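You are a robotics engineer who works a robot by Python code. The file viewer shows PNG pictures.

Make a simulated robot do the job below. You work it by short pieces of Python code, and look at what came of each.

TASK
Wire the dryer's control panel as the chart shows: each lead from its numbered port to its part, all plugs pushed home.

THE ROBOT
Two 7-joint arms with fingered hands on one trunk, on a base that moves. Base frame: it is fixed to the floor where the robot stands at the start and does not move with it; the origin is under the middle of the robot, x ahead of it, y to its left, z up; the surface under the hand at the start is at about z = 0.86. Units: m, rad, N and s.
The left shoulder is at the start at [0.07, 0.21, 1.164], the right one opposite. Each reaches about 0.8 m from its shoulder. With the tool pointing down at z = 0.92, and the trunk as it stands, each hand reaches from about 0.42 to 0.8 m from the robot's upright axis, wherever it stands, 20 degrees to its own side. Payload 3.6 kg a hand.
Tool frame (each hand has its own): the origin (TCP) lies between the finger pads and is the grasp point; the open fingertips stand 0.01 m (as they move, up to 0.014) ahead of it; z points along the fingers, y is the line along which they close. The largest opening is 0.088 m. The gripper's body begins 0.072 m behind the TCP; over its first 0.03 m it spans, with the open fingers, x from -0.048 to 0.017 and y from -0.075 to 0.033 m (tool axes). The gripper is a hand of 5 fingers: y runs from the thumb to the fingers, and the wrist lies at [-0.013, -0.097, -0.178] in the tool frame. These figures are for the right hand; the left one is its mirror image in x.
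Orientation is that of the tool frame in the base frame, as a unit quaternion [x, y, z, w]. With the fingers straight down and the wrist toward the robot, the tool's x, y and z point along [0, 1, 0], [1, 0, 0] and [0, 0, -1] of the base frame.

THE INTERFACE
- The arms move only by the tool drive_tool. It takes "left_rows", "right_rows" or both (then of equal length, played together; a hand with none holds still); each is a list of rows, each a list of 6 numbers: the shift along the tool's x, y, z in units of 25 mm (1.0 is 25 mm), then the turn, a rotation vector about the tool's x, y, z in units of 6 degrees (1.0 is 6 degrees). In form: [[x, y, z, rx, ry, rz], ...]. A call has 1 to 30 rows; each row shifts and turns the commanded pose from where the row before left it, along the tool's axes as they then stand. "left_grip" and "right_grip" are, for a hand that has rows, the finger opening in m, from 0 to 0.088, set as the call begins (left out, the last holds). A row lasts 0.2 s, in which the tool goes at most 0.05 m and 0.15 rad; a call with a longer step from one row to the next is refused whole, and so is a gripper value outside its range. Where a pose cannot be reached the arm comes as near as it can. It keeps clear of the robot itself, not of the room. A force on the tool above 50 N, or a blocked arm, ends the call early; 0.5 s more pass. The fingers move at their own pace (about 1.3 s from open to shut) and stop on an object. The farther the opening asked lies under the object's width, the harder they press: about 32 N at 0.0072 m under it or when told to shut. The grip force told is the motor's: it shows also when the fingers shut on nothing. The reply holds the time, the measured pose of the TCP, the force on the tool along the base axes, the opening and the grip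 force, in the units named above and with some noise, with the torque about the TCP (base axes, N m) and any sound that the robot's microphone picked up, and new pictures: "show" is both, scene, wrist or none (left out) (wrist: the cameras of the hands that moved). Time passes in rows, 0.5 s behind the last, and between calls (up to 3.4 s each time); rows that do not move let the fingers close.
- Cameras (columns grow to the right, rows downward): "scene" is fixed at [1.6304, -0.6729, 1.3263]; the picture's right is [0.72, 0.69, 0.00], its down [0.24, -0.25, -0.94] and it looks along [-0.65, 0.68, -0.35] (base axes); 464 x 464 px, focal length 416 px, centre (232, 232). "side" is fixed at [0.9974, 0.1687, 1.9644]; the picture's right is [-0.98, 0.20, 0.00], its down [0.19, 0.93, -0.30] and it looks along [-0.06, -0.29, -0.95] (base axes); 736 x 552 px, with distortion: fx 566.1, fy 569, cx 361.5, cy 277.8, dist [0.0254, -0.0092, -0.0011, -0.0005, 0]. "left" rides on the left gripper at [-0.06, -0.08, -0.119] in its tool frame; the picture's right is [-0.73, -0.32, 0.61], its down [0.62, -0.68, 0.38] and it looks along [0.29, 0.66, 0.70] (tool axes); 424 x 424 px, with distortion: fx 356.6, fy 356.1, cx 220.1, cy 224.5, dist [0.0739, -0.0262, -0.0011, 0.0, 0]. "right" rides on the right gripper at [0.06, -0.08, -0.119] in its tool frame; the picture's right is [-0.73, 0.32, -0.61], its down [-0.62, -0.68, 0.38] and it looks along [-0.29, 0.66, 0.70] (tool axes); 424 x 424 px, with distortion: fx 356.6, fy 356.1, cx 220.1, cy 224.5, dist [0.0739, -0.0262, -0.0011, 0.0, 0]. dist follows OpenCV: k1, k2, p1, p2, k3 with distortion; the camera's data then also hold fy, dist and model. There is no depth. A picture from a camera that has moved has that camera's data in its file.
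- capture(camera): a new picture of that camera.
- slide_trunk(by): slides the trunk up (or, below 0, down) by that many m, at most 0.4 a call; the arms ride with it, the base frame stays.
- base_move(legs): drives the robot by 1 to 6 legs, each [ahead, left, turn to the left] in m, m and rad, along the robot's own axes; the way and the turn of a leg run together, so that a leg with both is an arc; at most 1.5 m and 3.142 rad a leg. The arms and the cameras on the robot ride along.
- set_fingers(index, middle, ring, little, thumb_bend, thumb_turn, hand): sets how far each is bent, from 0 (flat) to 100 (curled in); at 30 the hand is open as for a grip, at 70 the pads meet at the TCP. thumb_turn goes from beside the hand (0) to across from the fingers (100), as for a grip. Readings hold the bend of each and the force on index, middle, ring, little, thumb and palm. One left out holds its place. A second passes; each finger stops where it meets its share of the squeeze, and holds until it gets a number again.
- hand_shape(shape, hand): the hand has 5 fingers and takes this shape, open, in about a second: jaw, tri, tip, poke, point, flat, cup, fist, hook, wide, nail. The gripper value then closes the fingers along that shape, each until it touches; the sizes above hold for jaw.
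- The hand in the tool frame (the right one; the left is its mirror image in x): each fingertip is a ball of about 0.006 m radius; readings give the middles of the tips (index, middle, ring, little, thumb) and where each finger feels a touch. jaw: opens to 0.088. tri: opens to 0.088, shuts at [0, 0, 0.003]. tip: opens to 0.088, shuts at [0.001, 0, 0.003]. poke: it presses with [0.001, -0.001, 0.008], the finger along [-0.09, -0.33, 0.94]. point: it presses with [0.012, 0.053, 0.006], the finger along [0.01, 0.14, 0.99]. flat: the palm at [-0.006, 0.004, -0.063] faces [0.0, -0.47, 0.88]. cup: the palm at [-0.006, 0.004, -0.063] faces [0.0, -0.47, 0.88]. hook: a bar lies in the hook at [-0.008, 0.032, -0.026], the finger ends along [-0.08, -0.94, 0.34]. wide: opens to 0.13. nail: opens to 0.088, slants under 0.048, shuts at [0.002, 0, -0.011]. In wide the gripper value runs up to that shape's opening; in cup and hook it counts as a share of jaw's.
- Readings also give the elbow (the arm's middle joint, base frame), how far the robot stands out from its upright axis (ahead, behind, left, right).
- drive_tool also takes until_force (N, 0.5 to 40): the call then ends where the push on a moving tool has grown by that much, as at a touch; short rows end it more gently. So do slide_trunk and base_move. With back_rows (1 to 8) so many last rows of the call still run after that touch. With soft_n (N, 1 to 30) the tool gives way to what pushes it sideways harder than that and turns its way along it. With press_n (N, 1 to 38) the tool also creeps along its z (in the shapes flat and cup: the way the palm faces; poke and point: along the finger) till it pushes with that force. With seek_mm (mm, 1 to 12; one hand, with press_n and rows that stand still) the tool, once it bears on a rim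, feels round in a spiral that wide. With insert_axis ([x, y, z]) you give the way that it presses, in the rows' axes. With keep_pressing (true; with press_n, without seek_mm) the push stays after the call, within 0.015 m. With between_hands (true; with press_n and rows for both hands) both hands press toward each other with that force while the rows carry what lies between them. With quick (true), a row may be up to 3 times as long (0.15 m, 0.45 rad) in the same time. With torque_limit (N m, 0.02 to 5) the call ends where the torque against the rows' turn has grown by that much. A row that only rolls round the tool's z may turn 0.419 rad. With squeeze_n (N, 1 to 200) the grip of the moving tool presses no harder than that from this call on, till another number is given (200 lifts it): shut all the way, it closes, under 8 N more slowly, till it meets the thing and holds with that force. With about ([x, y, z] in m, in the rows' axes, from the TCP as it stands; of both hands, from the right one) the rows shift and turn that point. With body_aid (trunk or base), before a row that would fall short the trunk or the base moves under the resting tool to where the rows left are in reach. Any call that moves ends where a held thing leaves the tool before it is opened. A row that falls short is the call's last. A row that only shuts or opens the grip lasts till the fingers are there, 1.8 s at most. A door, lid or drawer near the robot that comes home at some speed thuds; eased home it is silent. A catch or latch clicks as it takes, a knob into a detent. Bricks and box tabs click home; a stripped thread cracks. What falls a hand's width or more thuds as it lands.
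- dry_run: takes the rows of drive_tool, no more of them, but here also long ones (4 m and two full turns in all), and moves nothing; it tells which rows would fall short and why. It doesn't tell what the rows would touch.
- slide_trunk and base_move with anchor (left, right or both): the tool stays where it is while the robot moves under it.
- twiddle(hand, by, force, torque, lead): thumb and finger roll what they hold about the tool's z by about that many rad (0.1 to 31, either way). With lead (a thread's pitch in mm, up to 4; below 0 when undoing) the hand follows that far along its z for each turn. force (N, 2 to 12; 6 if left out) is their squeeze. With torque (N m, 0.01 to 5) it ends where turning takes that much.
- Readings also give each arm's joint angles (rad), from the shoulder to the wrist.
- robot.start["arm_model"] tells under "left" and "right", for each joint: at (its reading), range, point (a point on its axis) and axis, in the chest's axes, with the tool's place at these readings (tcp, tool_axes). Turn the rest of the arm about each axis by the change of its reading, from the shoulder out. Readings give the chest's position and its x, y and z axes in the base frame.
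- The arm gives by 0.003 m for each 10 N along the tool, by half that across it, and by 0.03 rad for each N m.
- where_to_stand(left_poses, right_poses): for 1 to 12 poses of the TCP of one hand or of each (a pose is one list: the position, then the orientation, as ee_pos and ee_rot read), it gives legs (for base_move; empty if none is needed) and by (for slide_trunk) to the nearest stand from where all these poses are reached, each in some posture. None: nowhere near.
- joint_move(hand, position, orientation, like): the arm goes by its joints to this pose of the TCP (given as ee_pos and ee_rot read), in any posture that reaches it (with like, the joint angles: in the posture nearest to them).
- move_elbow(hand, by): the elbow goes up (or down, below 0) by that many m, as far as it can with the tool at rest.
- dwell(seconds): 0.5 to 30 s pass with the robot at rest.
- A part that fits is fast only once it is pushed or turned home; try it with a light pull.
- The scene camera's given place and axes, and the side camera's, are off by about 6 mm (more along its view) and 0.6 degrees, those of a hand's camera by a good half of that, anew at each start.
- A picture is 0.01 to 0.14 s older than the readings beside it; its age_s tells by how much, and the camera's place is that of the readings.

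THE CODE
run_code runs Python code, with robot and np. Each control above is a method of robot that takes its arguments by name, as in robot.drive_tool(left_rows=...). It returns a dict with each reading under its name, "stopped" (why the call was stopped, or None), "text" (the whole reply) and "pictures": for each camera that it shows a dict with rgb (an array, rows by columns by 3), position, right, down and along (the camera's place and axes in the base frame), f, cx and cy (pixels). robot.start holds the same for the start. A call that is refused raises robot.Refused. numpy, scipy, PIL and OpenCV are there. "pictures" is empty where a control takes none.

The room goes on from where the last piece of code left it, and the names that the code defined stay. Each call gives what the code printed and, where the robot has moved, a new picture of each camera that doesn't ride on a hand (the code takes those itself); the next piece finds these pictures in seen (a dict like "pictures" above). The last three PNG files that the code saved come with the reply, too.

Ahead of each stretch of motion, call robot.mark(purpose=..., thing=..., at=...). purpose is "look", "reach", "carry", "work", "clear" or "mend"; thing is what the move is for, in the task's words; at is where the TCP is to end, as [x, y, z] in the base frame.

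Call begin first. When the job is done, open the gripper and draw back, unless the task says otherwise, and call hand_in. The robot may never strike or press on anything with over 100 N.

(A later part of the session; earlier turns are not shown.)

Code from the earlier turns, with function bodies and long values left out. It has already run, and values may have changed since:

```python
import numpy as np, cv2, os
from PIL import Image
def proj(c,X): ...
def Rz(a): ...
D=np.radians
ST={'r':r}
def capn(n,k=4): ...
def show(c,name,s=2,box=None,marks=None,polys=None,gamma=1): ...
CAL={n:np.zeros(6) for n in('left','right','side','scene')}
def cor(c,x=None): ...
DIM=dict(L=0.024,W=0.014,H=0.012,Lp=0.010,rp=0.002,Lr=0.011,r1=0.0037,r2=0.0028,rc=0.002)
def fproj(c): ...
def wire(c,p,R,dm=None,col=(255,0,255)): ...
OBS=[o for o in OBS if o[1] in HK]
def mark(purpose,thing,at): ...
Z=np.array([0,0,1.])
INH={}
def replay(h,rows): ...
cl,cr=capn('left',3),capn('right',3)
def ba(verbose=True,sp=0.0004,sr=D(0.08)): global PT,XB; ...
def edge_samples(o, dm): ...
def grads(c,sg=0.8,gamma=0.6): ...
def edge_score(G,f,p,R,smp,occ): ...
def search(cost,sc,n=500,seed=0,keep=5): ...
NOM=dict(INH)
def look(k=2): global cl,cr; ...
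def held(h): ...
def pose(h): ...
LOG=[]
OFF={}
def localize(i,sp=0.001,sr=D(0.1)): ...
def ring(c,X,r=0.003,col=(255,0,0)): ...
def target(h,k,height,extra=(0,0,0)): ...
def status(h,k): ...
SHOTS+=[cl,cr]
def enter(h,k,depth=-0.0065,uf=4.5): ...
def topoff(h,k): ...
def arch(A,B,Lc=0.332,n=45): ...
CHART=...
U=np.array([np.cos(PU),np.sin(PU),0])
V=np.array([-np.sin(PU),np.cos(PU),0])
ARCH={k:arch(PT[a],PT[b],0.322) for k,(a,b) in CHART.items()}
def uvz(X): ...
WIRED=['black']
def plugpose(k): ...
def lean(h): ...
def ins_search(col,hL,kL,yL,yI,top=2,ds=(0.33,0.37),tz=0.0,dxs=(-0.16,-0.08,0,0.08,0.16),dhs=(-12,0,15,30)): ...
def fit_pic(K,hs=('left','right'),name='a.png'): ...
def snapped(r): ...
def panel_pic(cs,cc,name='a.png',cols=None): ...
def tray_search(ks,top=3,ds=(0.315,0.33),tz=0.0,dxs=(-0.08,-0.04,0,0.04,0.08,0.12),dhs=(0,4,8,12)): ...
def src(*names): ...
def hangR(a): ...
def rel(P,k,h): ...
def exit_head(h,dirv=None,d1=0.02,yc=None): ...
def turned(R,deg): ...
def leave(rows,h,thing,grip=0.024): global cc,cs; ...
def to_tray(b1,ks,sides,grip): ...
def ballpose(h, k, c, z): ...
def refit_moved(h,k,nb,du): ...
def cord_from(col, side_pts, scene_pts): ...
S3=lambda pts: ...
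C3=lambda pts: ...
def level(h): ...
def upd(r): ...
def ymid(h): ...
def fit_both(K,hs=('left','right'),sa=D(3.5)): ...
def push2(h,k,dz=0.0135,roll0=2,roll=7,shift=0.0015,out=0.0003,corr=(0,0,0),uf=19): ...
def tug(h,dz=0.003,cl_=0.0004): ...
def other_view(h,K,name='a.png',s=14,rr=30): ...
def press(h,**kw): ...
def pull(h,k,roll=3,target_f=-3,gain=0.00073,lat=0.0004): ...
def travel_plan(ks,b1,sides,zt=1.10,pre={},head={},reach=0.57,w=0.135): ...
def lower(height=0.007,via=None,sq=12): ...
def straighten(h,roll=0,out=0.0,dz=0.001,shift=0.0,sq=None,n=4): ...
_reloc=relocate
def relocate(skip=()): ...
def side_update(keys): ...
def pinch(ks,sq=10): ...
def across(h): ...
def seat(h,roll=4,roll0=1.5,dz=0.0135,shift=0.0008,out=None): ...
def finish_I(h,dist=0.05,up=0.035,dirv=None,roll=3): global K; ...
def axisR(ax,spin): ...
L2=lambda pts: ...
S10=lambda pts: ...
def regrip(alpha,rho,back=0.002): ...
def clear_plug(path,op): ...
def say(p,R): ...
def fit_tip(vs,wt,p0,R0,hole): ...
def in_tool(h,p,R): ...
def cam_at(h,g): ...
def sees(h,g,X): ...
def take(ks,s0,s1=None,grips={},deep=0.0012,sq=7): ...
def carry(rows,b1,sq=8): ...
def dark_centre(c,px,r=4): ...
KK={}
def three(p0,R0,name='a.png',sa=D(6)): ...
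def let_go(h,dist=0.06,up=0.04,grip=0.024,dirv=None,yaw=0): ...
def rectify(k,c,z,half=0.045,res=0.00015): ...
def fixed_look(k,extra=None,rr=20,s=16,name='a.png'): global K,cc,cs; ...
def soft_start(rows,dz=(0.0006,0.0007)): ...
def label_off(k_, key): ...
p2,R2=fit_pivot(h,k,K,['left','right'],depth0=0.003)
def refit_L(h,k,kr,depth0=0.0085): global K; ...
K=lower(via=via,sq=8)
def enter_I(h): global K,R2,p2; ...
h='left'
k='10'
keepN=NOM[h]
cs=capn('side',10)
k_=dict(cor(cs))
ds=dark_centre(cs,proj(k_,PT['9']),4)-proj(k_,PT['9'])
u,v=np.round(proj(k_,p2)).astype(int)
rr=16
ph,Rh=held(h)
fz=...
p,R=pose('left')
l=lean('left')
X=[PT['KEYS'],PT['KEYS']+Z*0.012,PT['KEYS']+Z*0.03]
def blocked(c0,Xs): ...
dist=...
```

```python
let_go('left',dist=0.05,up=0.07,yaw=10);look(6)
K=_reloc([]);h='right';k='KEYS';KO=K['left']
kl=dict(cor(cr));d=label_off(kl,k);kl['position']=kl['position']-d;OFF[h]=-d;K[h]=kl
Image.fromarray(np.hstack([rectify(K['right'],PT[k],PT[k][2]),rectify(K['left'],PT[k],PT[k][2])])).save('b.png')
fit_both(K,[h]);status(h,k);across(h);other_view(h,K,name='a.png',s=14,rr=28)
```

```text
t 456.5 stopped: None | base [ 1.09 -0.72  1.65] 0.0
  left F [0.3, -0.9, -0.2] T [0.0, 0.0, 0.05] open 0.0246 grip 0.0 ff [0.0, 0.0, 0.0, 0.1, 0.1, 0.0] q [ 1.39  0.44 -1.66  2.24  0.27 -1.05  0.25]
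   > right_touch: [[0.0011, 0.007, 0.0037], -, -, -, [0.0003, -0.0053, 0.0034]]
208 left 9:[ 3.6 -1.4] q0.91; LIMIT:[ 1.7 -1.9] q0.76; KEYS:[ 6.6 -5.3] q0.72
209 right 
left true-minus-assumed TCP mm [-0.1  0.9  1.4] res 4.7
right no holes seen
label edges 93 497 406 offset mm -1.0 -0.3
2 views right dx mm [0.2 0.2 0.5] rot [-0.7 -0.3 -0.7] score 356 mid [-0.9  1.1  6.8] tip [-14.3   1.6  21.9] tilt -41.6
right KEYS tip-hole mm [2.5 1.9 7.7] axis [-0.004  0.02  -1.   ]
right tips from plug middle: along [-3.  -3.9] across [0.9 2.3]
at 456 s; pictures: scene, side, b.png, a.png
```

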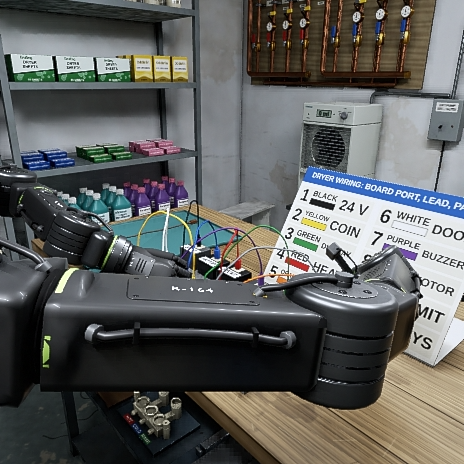

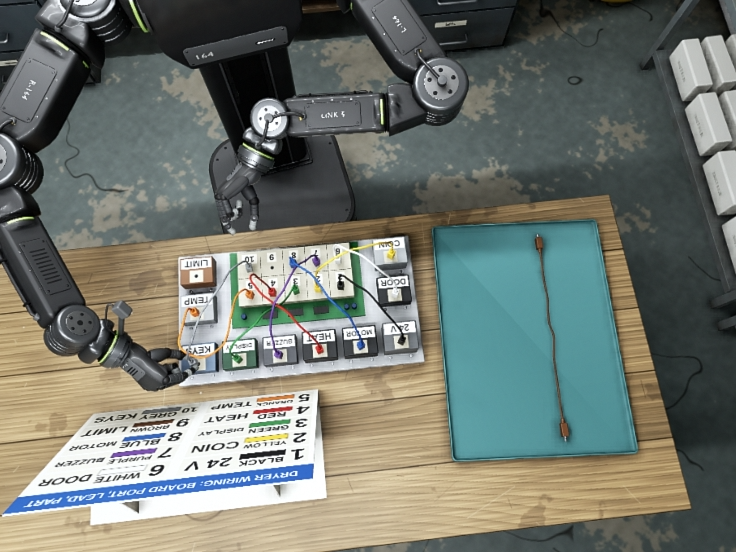

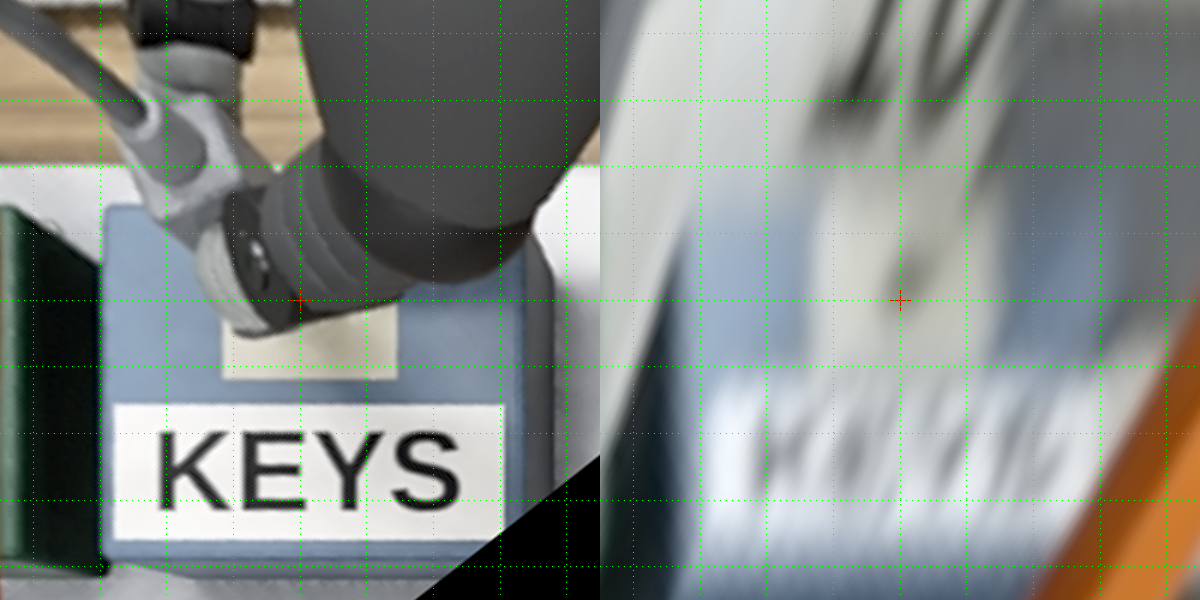

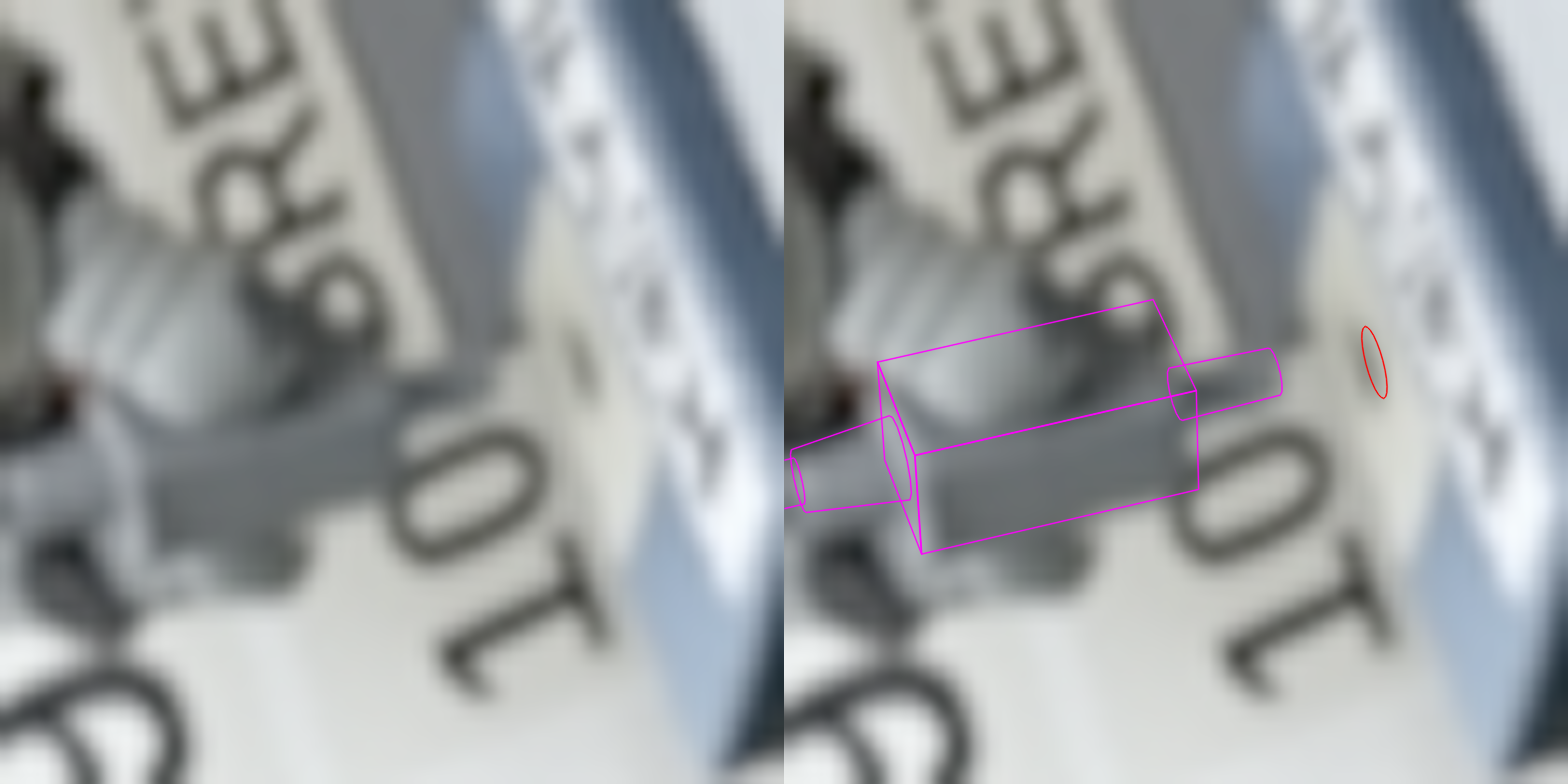

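```python
def label_off(k_,key):
    res=0.00015;im=rectify(k_,PT[key],PT[key][2]).astype(float);g=im.min(2);g=cv2.medianBlur(g.astype(np.uint8),5).astype(float)
    dprof=lambda prof:np.gradient(cv2.GaussianBlur(prof[None],(0,0),2)[0])
    dv_=dprof(np.median(g[:,200:400],1));t=max(range(384,425),key=lambda i:dv_[i]-dv_[i+138])
    du_=dprof(np.median(g[t+6:t+24,:],0));a=max(range(80,135),key=lambda i:du_[i]-du_[i+391])
    du=(a-107)*res;dv=-(t-404)*res;print('label offset mm',round(du*1000,1),round(dv*1000,1));return U*du+V*dv
OBS[:]=[o for o in OBS if not(o[0]==208 and o[1]=='KEYS')]
k0=cor(SHOTS[208],CAL['left']+localize(208));pk=proj(k0,PT['KEYS']);c_=dark_centre(SHOTS[208],pk+np.array([-0.7,0]),2);print(pk,c_)
OBS.append((208,'KEYS',c_,0.4));KO=cor(SHOTS[208],CAL['left']+localize(208))
kl=dict(cor(cr));d=label_off(kl,k);kl['position']=kl['position']-d;OFF[h]=-d;K={'left':KO,'right':kl}
fit_both(K,[h]);status(h,k);across(h);fit_pic(K,[h],name='b.png');other_view(h,K,name='a.png',s=14,rr=28)
```

```text
left true-minus-assumed TCP mm [0.1 1.3 1.2] res 0.2
[266.0274 271.891 ] [265.9064 271.3993]
left true-minus-assumed TCP mm [0.1 1.4 1.2] res 0.3
label offset mm -0.1 -0.1
2 views right dx mm [-0.6  0.1  1. ] rot [ 0.  -1.1 -0.4] score 352 mid [-1.7  1.   7.2] tip [-15.4   1.2  22.2] tilt -42.5
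right KEYS tip-hole mm [2.3 1.6 6.8] axis [ 0.014  0.011 -1.   ]
right tips from plug middle: along [-3.9 -4.6] across [0.6 2. ]
at 456 s; pictures: b.png, a.png
```

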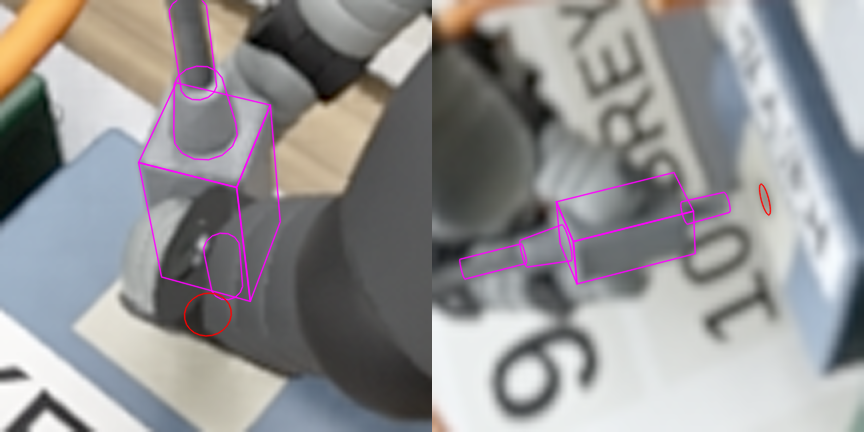

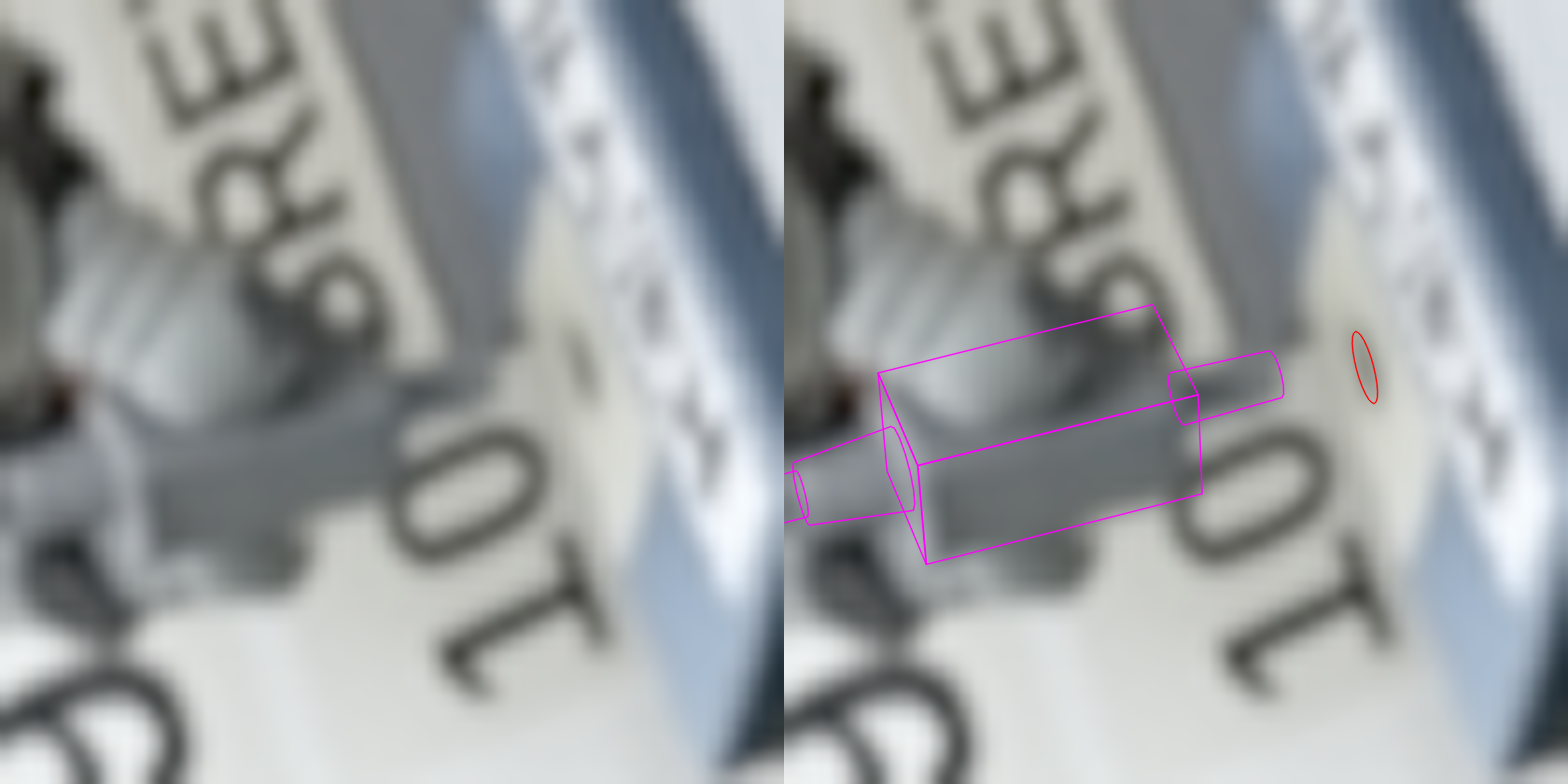

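```python
NOM[h]=INH[h];mark('work','grey lead',target(h,k,-0.009)[0])
r=enter(h,k,depth=-0.0048,uf=5.5);print(r[h+'_fingertips'][0],r[h+'_fingertips'][4])
p2,R2=refit_L(h,k,KO,depth0=0.003);p,R=pose(h)
print('tips in plug frame',[np.round(R2.T@(p+OFF[h]+R@np.array(ST['r'][h+'_fingertips'][i])-p2)*1000,1) for i in(0,4)],rel((p+OFF[h],R),k,h),(p2-PT[k])*1000)
keepI=INH[h];fit_both(K,[h],sa=D(2));status(h,k);topoff(h,k);other_view(h,K,name='b.png',s=14,rr=28)
```

```text
t 458.3 stopped: None | base [ 1.09 -0.72  1.65] 0.0
  right F [-0.6, 1.2, 2.8] T [0.04, 0.02, -0.02] open 0.006 grip 7.8 ff [7.4, 0.0, 0.0, 0.0, 6.4, 0.0] q [ 1.35  0.82 -1.58  1.06  2.37 -0.72 -0.14]
   > right_touch: [[0.0003, 0.0073, 0.0033], -, -, -, [0.0008, -0.0057, 0.0029]]
right KEYS tip-hole mm [ 0.   0.5 -4.9] axis [ 0.001 -0.    -1.   ]
[0.0012, 0.0106, 0.0027] [-0.0001, -0.0096, 0.0025]
label offset mm -0.1 0.3
lean to index -2.9 deg, toward wrist 0.2 deg, depth 2.0 mm, spin 3, score 399
tips in plug frame [array([-1.7, 10.8,  0.9]), array([-2.2, -9.4,  0.9])] y -0.9 l 3.6 z 21.9 roll -0.6 pitch 42.4 [ 0.7809 -0.8625 18.3053]
2 views right dx mm [ 1.1 -0.5 -1.8] rot [-0.6 -1.2 -1.2] score 320 mid [-0.6  0.4  5.4] tip [-14.7   1.   20.1] tilt -43.6
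right KEYS tip-hole mm [ 0.8  0.1 -2.9] axis [ 0.015  0.026 -1.   ]
right grip point over hole mm [ 0.5 -0.5 21.4]
at 458 s; pictures: scene, side, a.png, b.png
```

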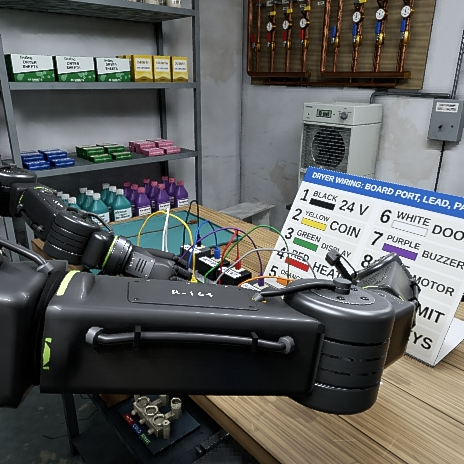

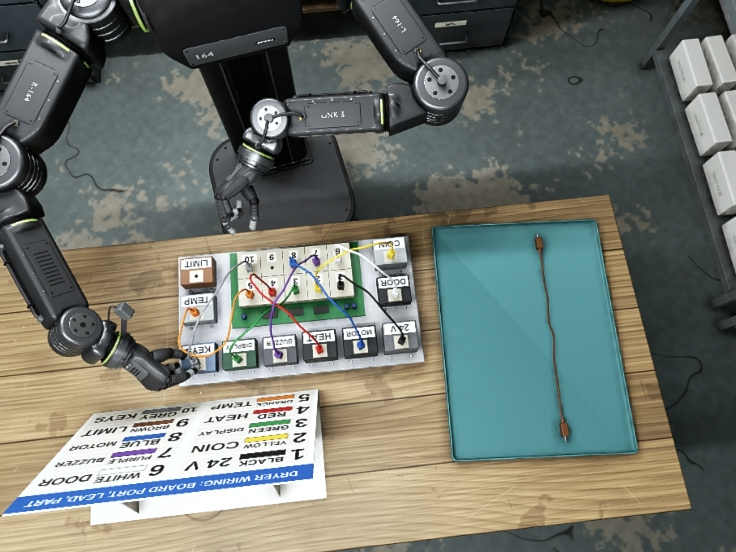

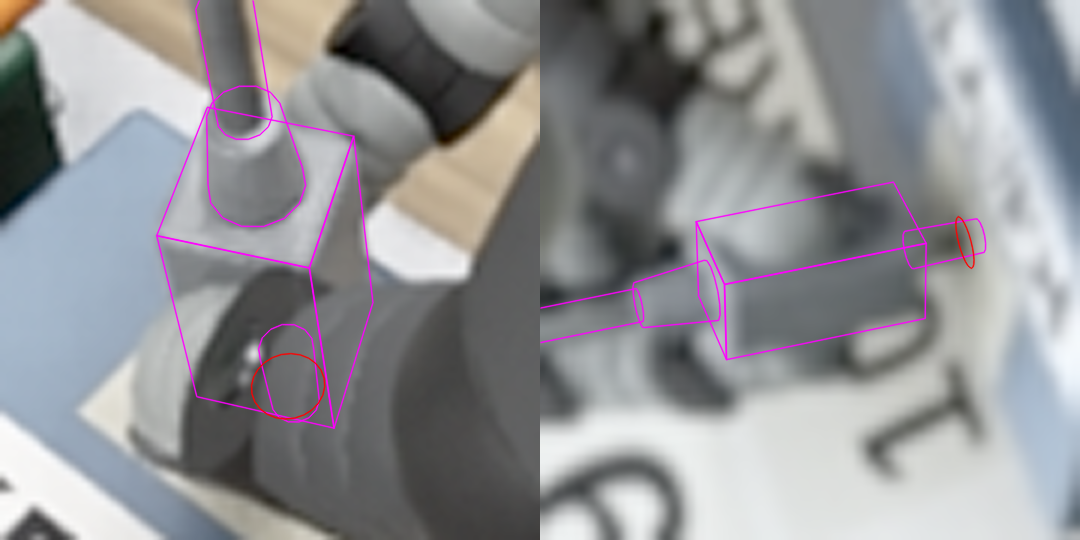

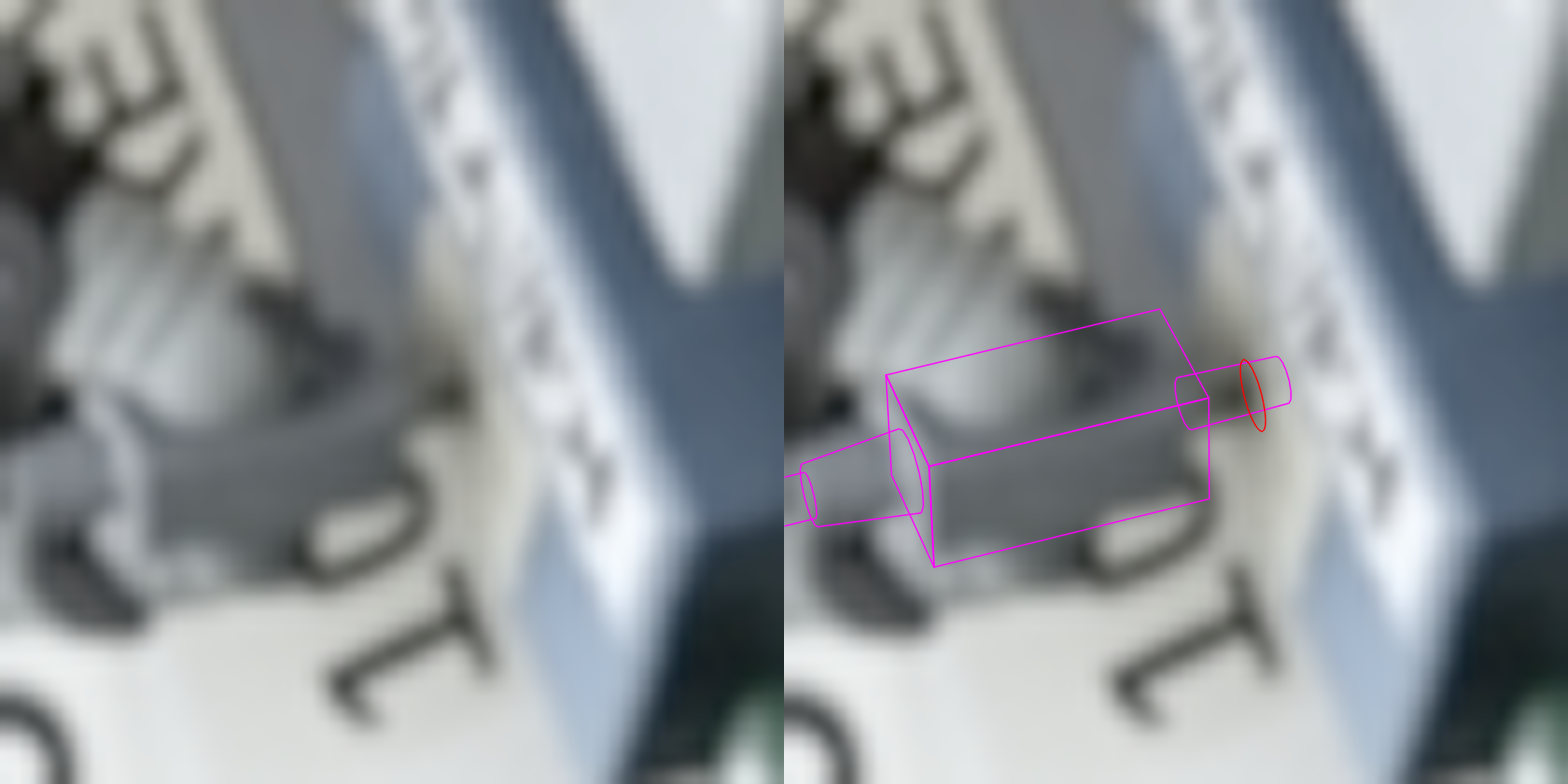

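```python
SQ=18
r=push2(h,k,dz=0.0138,roll0=2,roll=4.5,shift=0.001,corr=np.array([0.0005,-0.0008,0])*0.7,out=0.0002);print(snapped(r))
refit_L(h,k,KO);
```

```text
t 461.3 stopped: None | base [ 1.089 -0.721  1.65 ] 0.001
  right F [-0.8, 4.6, 12.7] T [0.08, 0.05, 0.0] open 0.0074 grip 18.2 ff [20.5, 0.1, 0.0, 0.1, 16.6, 0.0] q [ 1.27  0.86 -1.52  1.11  2.44 -0.6  -0.29]
   > right_touch: [[0.0011, 0.0098, 0.0025], -, -, -, [0.0029, -0.0034, 0.0022]]
   > heard: snap
tips [0.0015, 0.011, 0.0029] [0.0031, -0.0059, 0.0031] y -2.4 l 2.8 z 11.5 roll 6.1 pitch 42.8
True
label offset mm -1.3 0.0
lean to index -1.7 deg, toward wrist 1.1 deg, depth 8.6 mm, spin -2, score 328
at 461 s; pictures: scene, side, a.png
```

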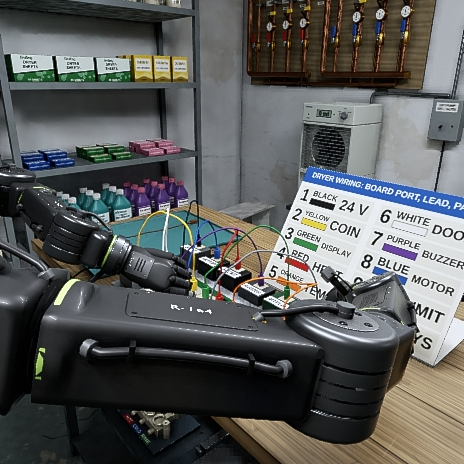

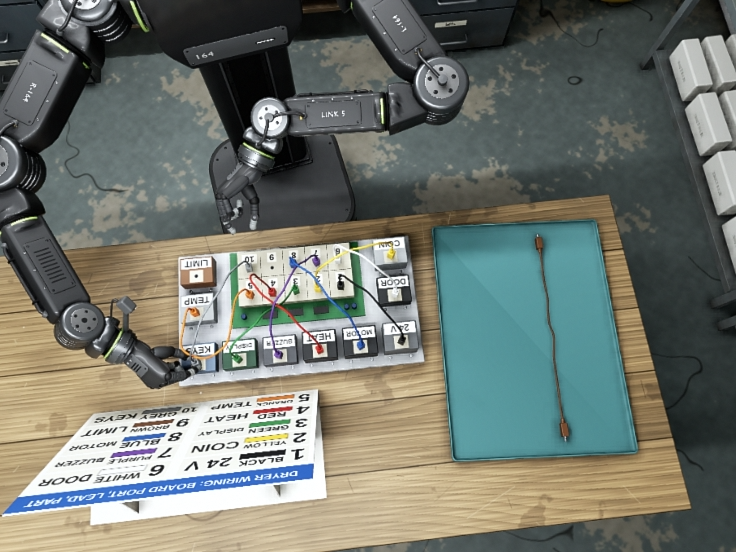

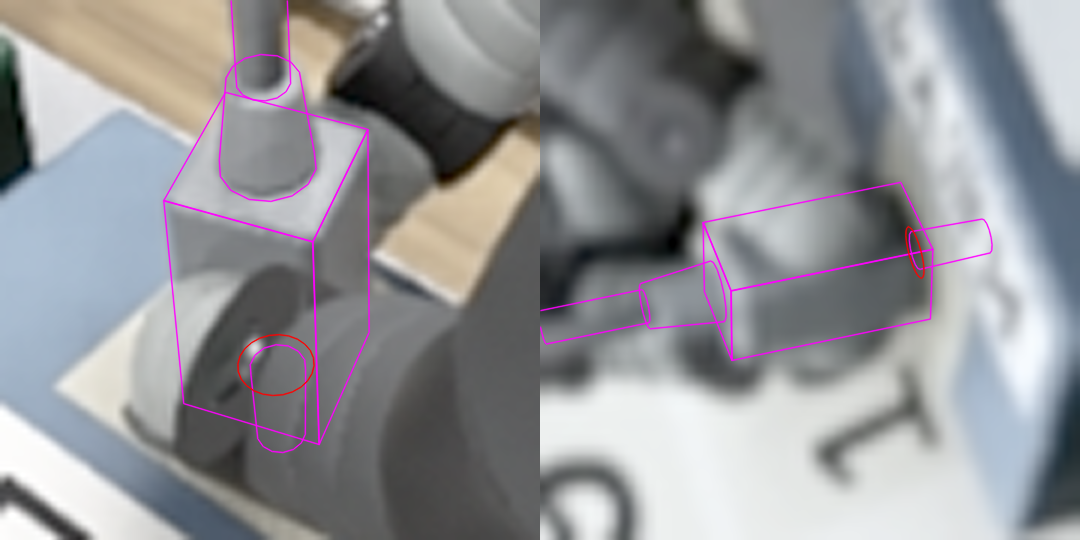

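```python
fz=pull('right','KEYS',roll=4.5,gain=0.00072);print(fz)
if fz>-2.2: r=tug('right',dz=0.002);fz=r['right_wrist_force'][2];print(fz)
refit_L('right','KEYS',KO)
if fz<-2: WIRED.append('grey');ARCH['grey']=arch(PT['10'],PT['KEYS'])
cs=capn('side',4);cc=capn('scene',4);panel_pic(cs,cc,name='b.png')
for yL in (-10,0,10,20):
    ins_search('brown','right','LIMIT',yL,90,top=1,ds=(0.37,0.41,0.45),dxs=(-0.16,-0.08,0,0.08),dhs=(0,15,30))
```

```text
t 463.0 stopped: None | base [ 1.089 -0.718  1.65 ] -0.0
  right F [-2.4, 1.0, -2.7] T [-0.04, -0.01, 0.03] open 0.0064 grip 17.8 ff [16.8, 0.0, 0.0, 0.0, 15.5, 0.0] q [ 1.33  0.84 -1.59  1.09  2.39 -0.67 -0.18]
   > right_touch: [[-0.0003, 0.0084, 0.003], -, -, -, [-0.0008, -0.0033, 0.0022]]
tips [0.0012, 0.0099, 0.003] [-0.001, -0.0076, 0.0023] y -2.4 l 2.6 z 16.0 roll 1.3 pitch 42.1
210 left 9:[ 3.8 -2. ] q0.91; LIMIT:[ 2.1 -1.4] q0.76
211 right 
left true-minus-assumed TCP mm [-0.2  0.8  1.7] res 0.2
right no holes seen
lean to index -5.5 deg, toward wrist 1.6 deg, depth 7.1 mm, spin 7, score 373
-2.7
label offset mm -0.9 -0.1
lean to index -2.8 deg, toward wrist 1.0 deg, depth 10.0 mm, spin 6, score 355
rL LIMIT -10, lI 9 90: n10 mg 0.08 d0.41 dx-0.16 dh15 [ 0.976 -0.712  1.737] hands 98 st 20TEMP 23plate | L  | I 
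rL LIMIT 0, lI 9 90: n13 mg 0.14 d0.37 dx-0.16 dh15 [ 0.98  -0.672  1.737] hands 100 st 19TEMP 23plate | L  | I 
rL LIMIT 10, lI 9 90: n22 mg 0.36 d0.45 dx-0.16 dh0 [ 0.972 -0.751  1.475] hands 103 st 19TEMP 23plate | L  | I 
rL LIMIT 20, lI 9 90: n29 mg 0.47 d0.45 dx-0.08 dh0 [ 1.052 -0.759  1.475] hands 103 st 17TEMP 23plate | L  | I
at 463 s; pictures: scene, side, a.png, b.png
```

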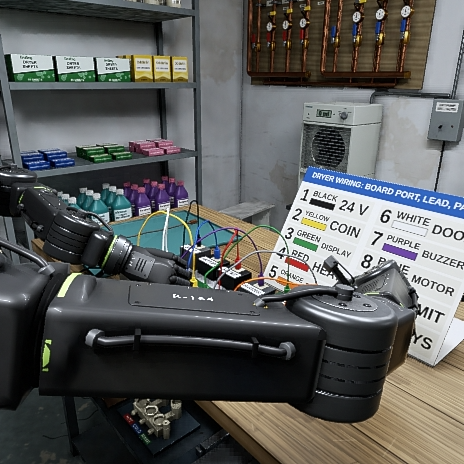

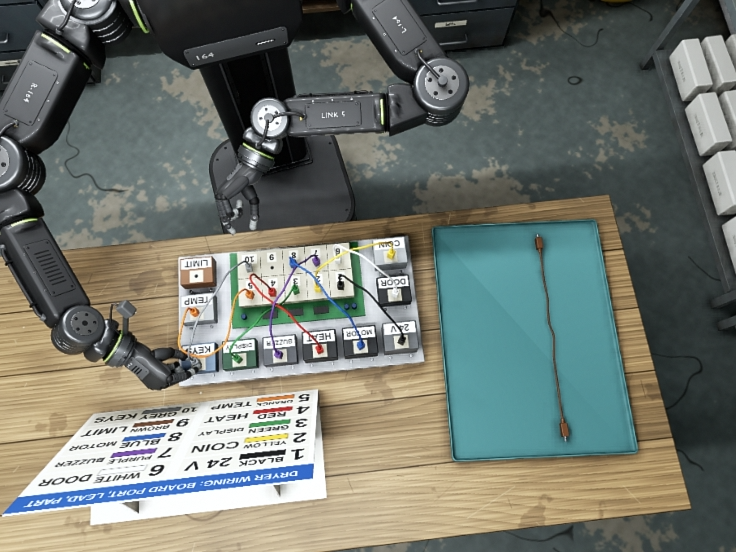

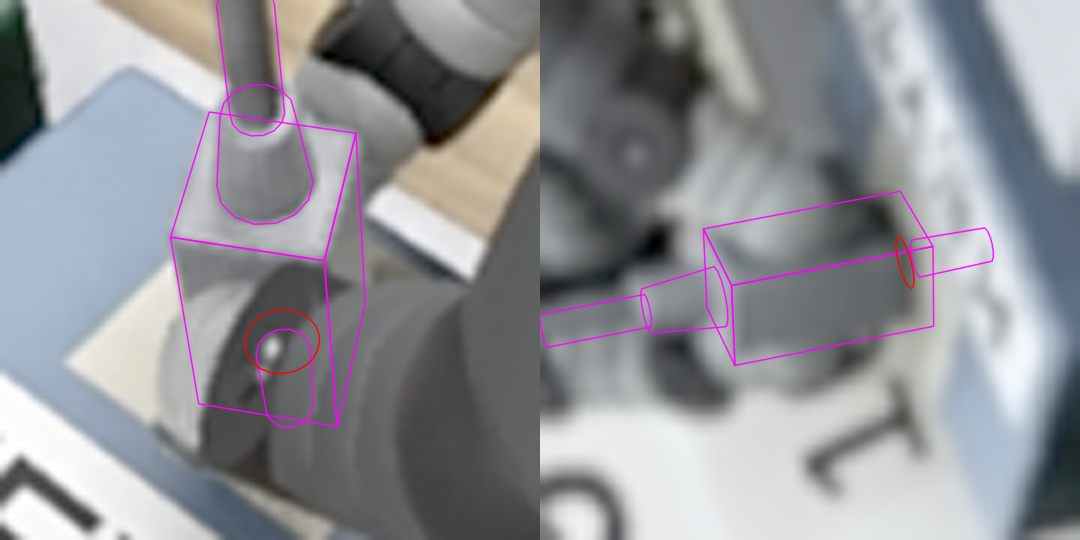

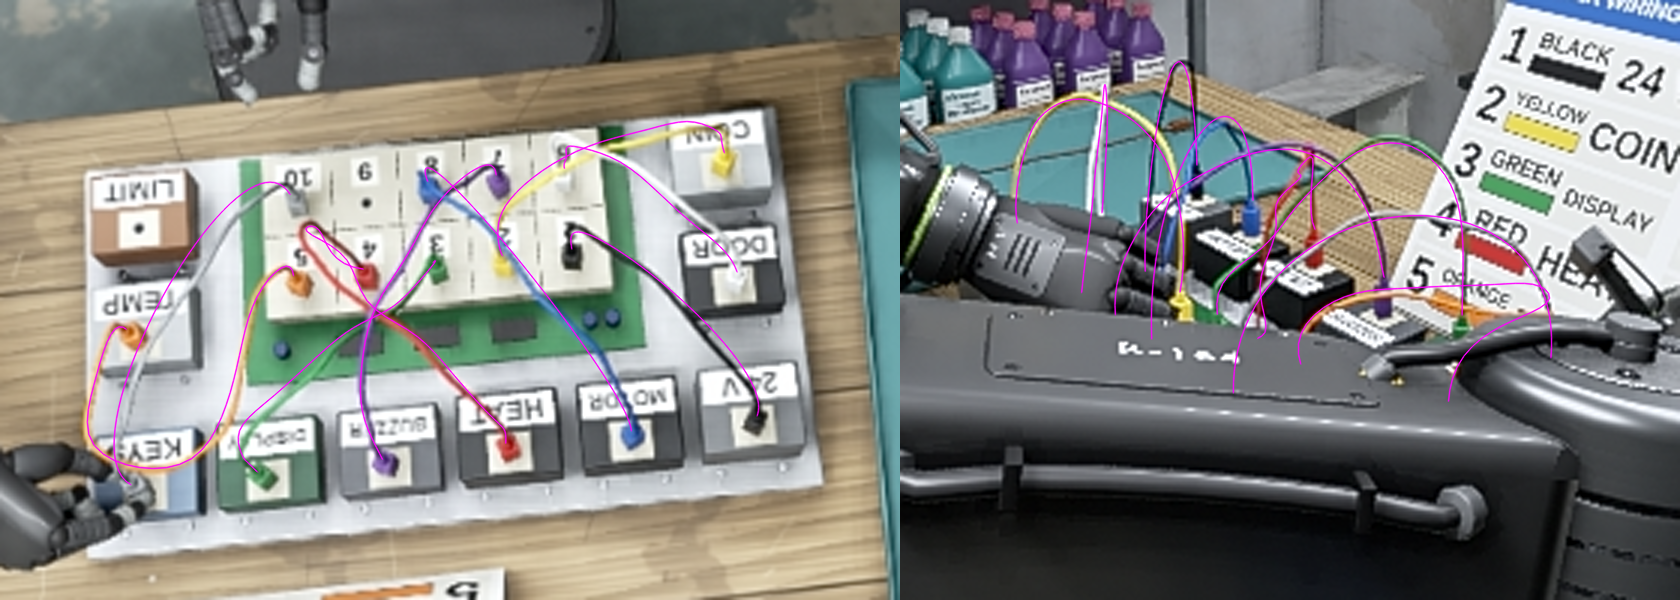

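```python
cs=capn('side',10);k_=cor(cs);f=fproj(k_);G=grads(k_);ims=[]
for j in('brownn','brownf'):
    p,R=plugpose(j);smp=edge_samples(R.T@(k_['position']-p),DIM);sc=np.array([0.003,0.003,D(4)])
    x,fv=search(lambda x:-edge_score(G,f,p+np.r_[x[:2],0],Rz(x[2])@R,smp,None)+2*((x/sc)**2).sum(),sc,n=600,keep=4);print(j,x[:2]*1000,np.degrees(x[2]),-fv)
    u,v=np.round(proj(k_,p)).astype(int);ims.append(show(k_,None,16,(u-20,v-20,u+20,v+20),gamma=0.8,polys=wire(k_,p,R,col=(0,255,0))+wire(k_,p+np.r_[x[:2],0],Rz(x[2])@R)))
    if j=='brownf':XF=x
Image.fromarray(np.hstack(ims)).save('a.png')
KS={'left':'brownn','right':'brownf'};SIDES={'left':0,'right':0}
bts=tray_search(KS,top=5,ds=(0.305,0.32),dxs=(-0.12,-0.08,-0.04,0,0.04),dhs=(0,4,8,12))
```

```text
brownn [ 2.5458 -1.5039] -0.8508333133740833 306.6271014780816
brownf [ 5.9207 -0.4474] -0.44557940347815617 302.6639501771276
score 0.15 d0.305 dx-0.12 dh0 [ 0.412 -0.552  1.475] far elbow 0.65 near margin 0.25 q2 0.06 | 
score 0.15 d0.305 dx-0.08 dh0 [ 0.452 -0.556  1.475] far elbow 0.64 near margin 0.25 q2 0.19 | 
score 0.14 d0.32 dx-0.08 dh4 [ 0.45  -0.571  1.545] far elbow 0.64 near margin 0.15 q2 0.02 | 
score 0.14 d0.32 dx-0.04 dh4 [ 0.49  -0.575  1.545] far elbow 0.59 near margin 0.15 q2 0.15 | 
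score 0.12 d0.305 dx-0.12 dh4 [ 0.412 -0.552  1.545] far elbow 0.82 near margin 0.15 q2 -0.06 |
at 463 s; pictures: a.png
```

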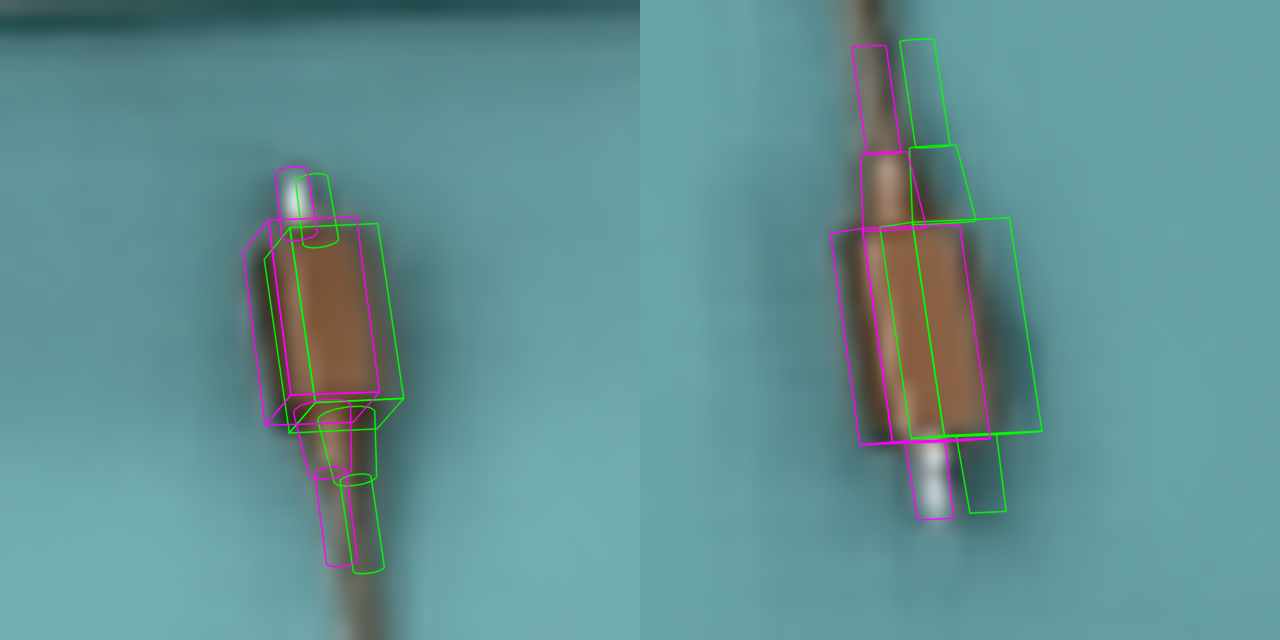

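```python
PT['brownf']=PT['brownf']+np.array([0.005,-0.0002,0]);PT['brownn']=PT['brownn']+np.array([0.001,-0.0005,0])
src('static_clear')
print([ (round(l[0]),np.round(l[3]['left'][0],2)) for l in LOG[-3:]])
cc=capn('scene',4)
Image.fromarray(np.hstack([show(cs,None,2,(436,0,736,464),gamma=0.7),show(cc,None,2,(0,0,464,464),gamma=0.7)])).save('a.png')
```

```text
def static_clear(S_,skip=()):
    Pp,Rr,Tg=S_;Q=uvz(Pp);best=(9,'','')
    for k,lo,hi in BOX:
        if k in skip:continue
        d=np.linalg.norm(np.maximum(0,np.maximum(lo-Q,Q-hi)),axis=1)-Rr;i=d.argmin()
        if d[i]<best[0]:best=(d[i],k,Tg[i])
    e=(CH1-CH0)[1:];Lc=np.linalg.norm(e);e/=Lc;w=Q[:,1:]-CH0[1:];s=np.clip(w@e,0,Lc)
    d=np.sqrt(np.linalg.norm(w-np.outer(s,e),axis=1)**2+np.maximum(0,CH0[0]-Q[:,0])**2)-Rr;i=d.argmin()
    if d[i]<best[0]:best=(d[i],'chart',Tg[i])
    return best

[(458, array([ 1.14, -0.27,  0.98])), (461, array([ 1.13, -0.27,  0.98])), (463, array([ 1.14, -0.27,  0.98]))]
at 463 s; pictures: a.png
```

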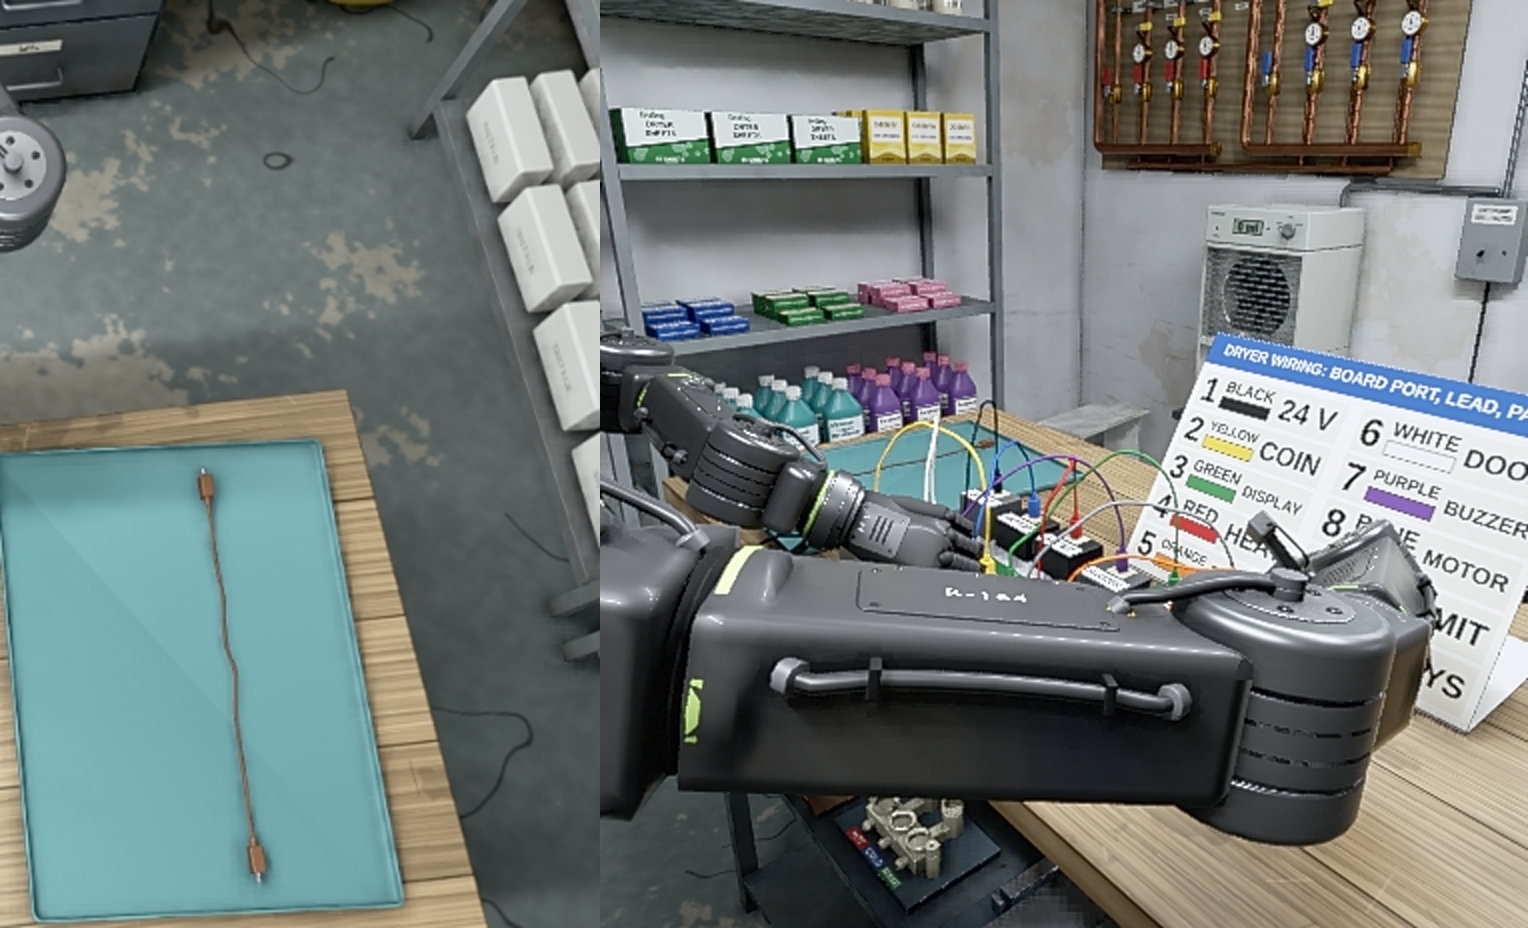

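```python
BT=bts[1];hd={'right':exit_head('right')};print(np.round(uvz(pose('left')[0]),3),np.round(uvz(pose('right')[0]),3))
rows0=travel_plan(KS,BT,SIDES,zt=1.11,pre={'right':[((0.232,0.18,0.99),0.03),((0.235,0.14,1.10),0.25)],'left':[((0.09,-0.065,1.05),0.12),((0.09,-0.08,1.105),0.4)]},head=hd)
print(np.round(uvz(np.array([g[0] for g in replay('left',rows0)]))[::3],3));print(np.round(uvz(np.array([g[0] for g in replay('right',rows0)]))[::3],3))
```

```text
[ 0.083 -0.054  0.98 ] [0.193 0.175 0.915]
-- up 23
left: ik 0 static 146 LIMIT/index@4
right: ik 0 static 51 plate/thumb@4 
hands 63@22
-- drive [ 0.157  0.639 -0.175] least edge distance 0.305
left: ik 0 static 188 COIN/thumb@5
right: ik 0 static 183 24V/index@8 
hands 63@2
-- down
left: ik 0 static 0 table/thumb@10
right: ik 0 static -1 table/index@10 
hands 59@1
dry 24 rows: every row is in reach
[[ 0.083 -0.054  0.985]
 [ 0.088 -0.062  1.033]
 [ 0.09  -0.071  1.071]
 [ 0.088 -0.078  1.098]
 [ 0.075 -0.078  1.106]
 [ 0.058 -0.076  1.107]
 [ 0.041 -0.073  1.109]
 [ 0.026 -0.071  1.11 ]]
[[0.193 0.176 0.915]
 [0.211 0.183 0.924]
 [0.23  0.176 0.995]
 [0.233 0.145 1.085]
 [0.21  0.126 1.102]
 [0.181 0.111 1.105]
 [0.153 0.095 1.107]
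 [0.127 0.081 1.11 ]]
at 463 s; pictures: scene, side
```

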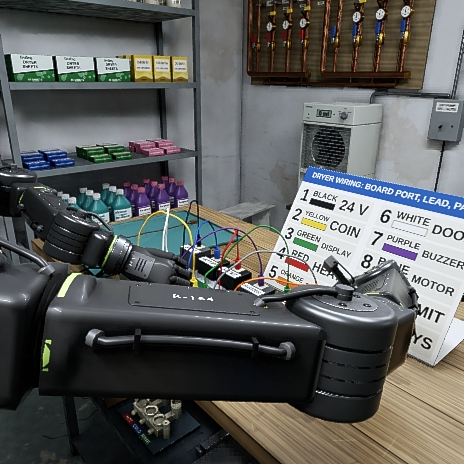

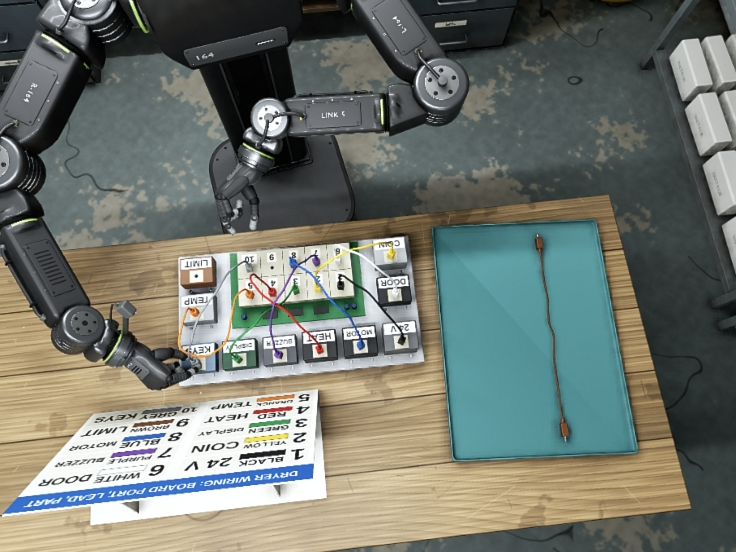

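```python
r=leave(rows0,'right','grey');LEAD='brown'
```

```text
t 468.9 stopped: None | base [ 1.09 -0.72  1.65] 0.001
  left F [1.0, -0.4, -0.6] T [-0.02, -0.03, 0.01] open 0.0246 grip 0.0 ff [0.0, 0.0, 0.0, 0.0, 0.1, 0.1] q [ 1.75  0.43 -1.48  1.49  2.31 -1.33 -0.44]
  right F [0.5, 0.0, 1.0] T [-0.01, -0.02, 0.01] open 0.0223 grip 0.1 ff [0.0, 0.0, 0.0, 0.2, 0.0, 0.1] q [ 1.85  1.03 -1.68  2.    1.39 -0.64 -0.67]
at 469 s; pictures: scene, side, a.png
```

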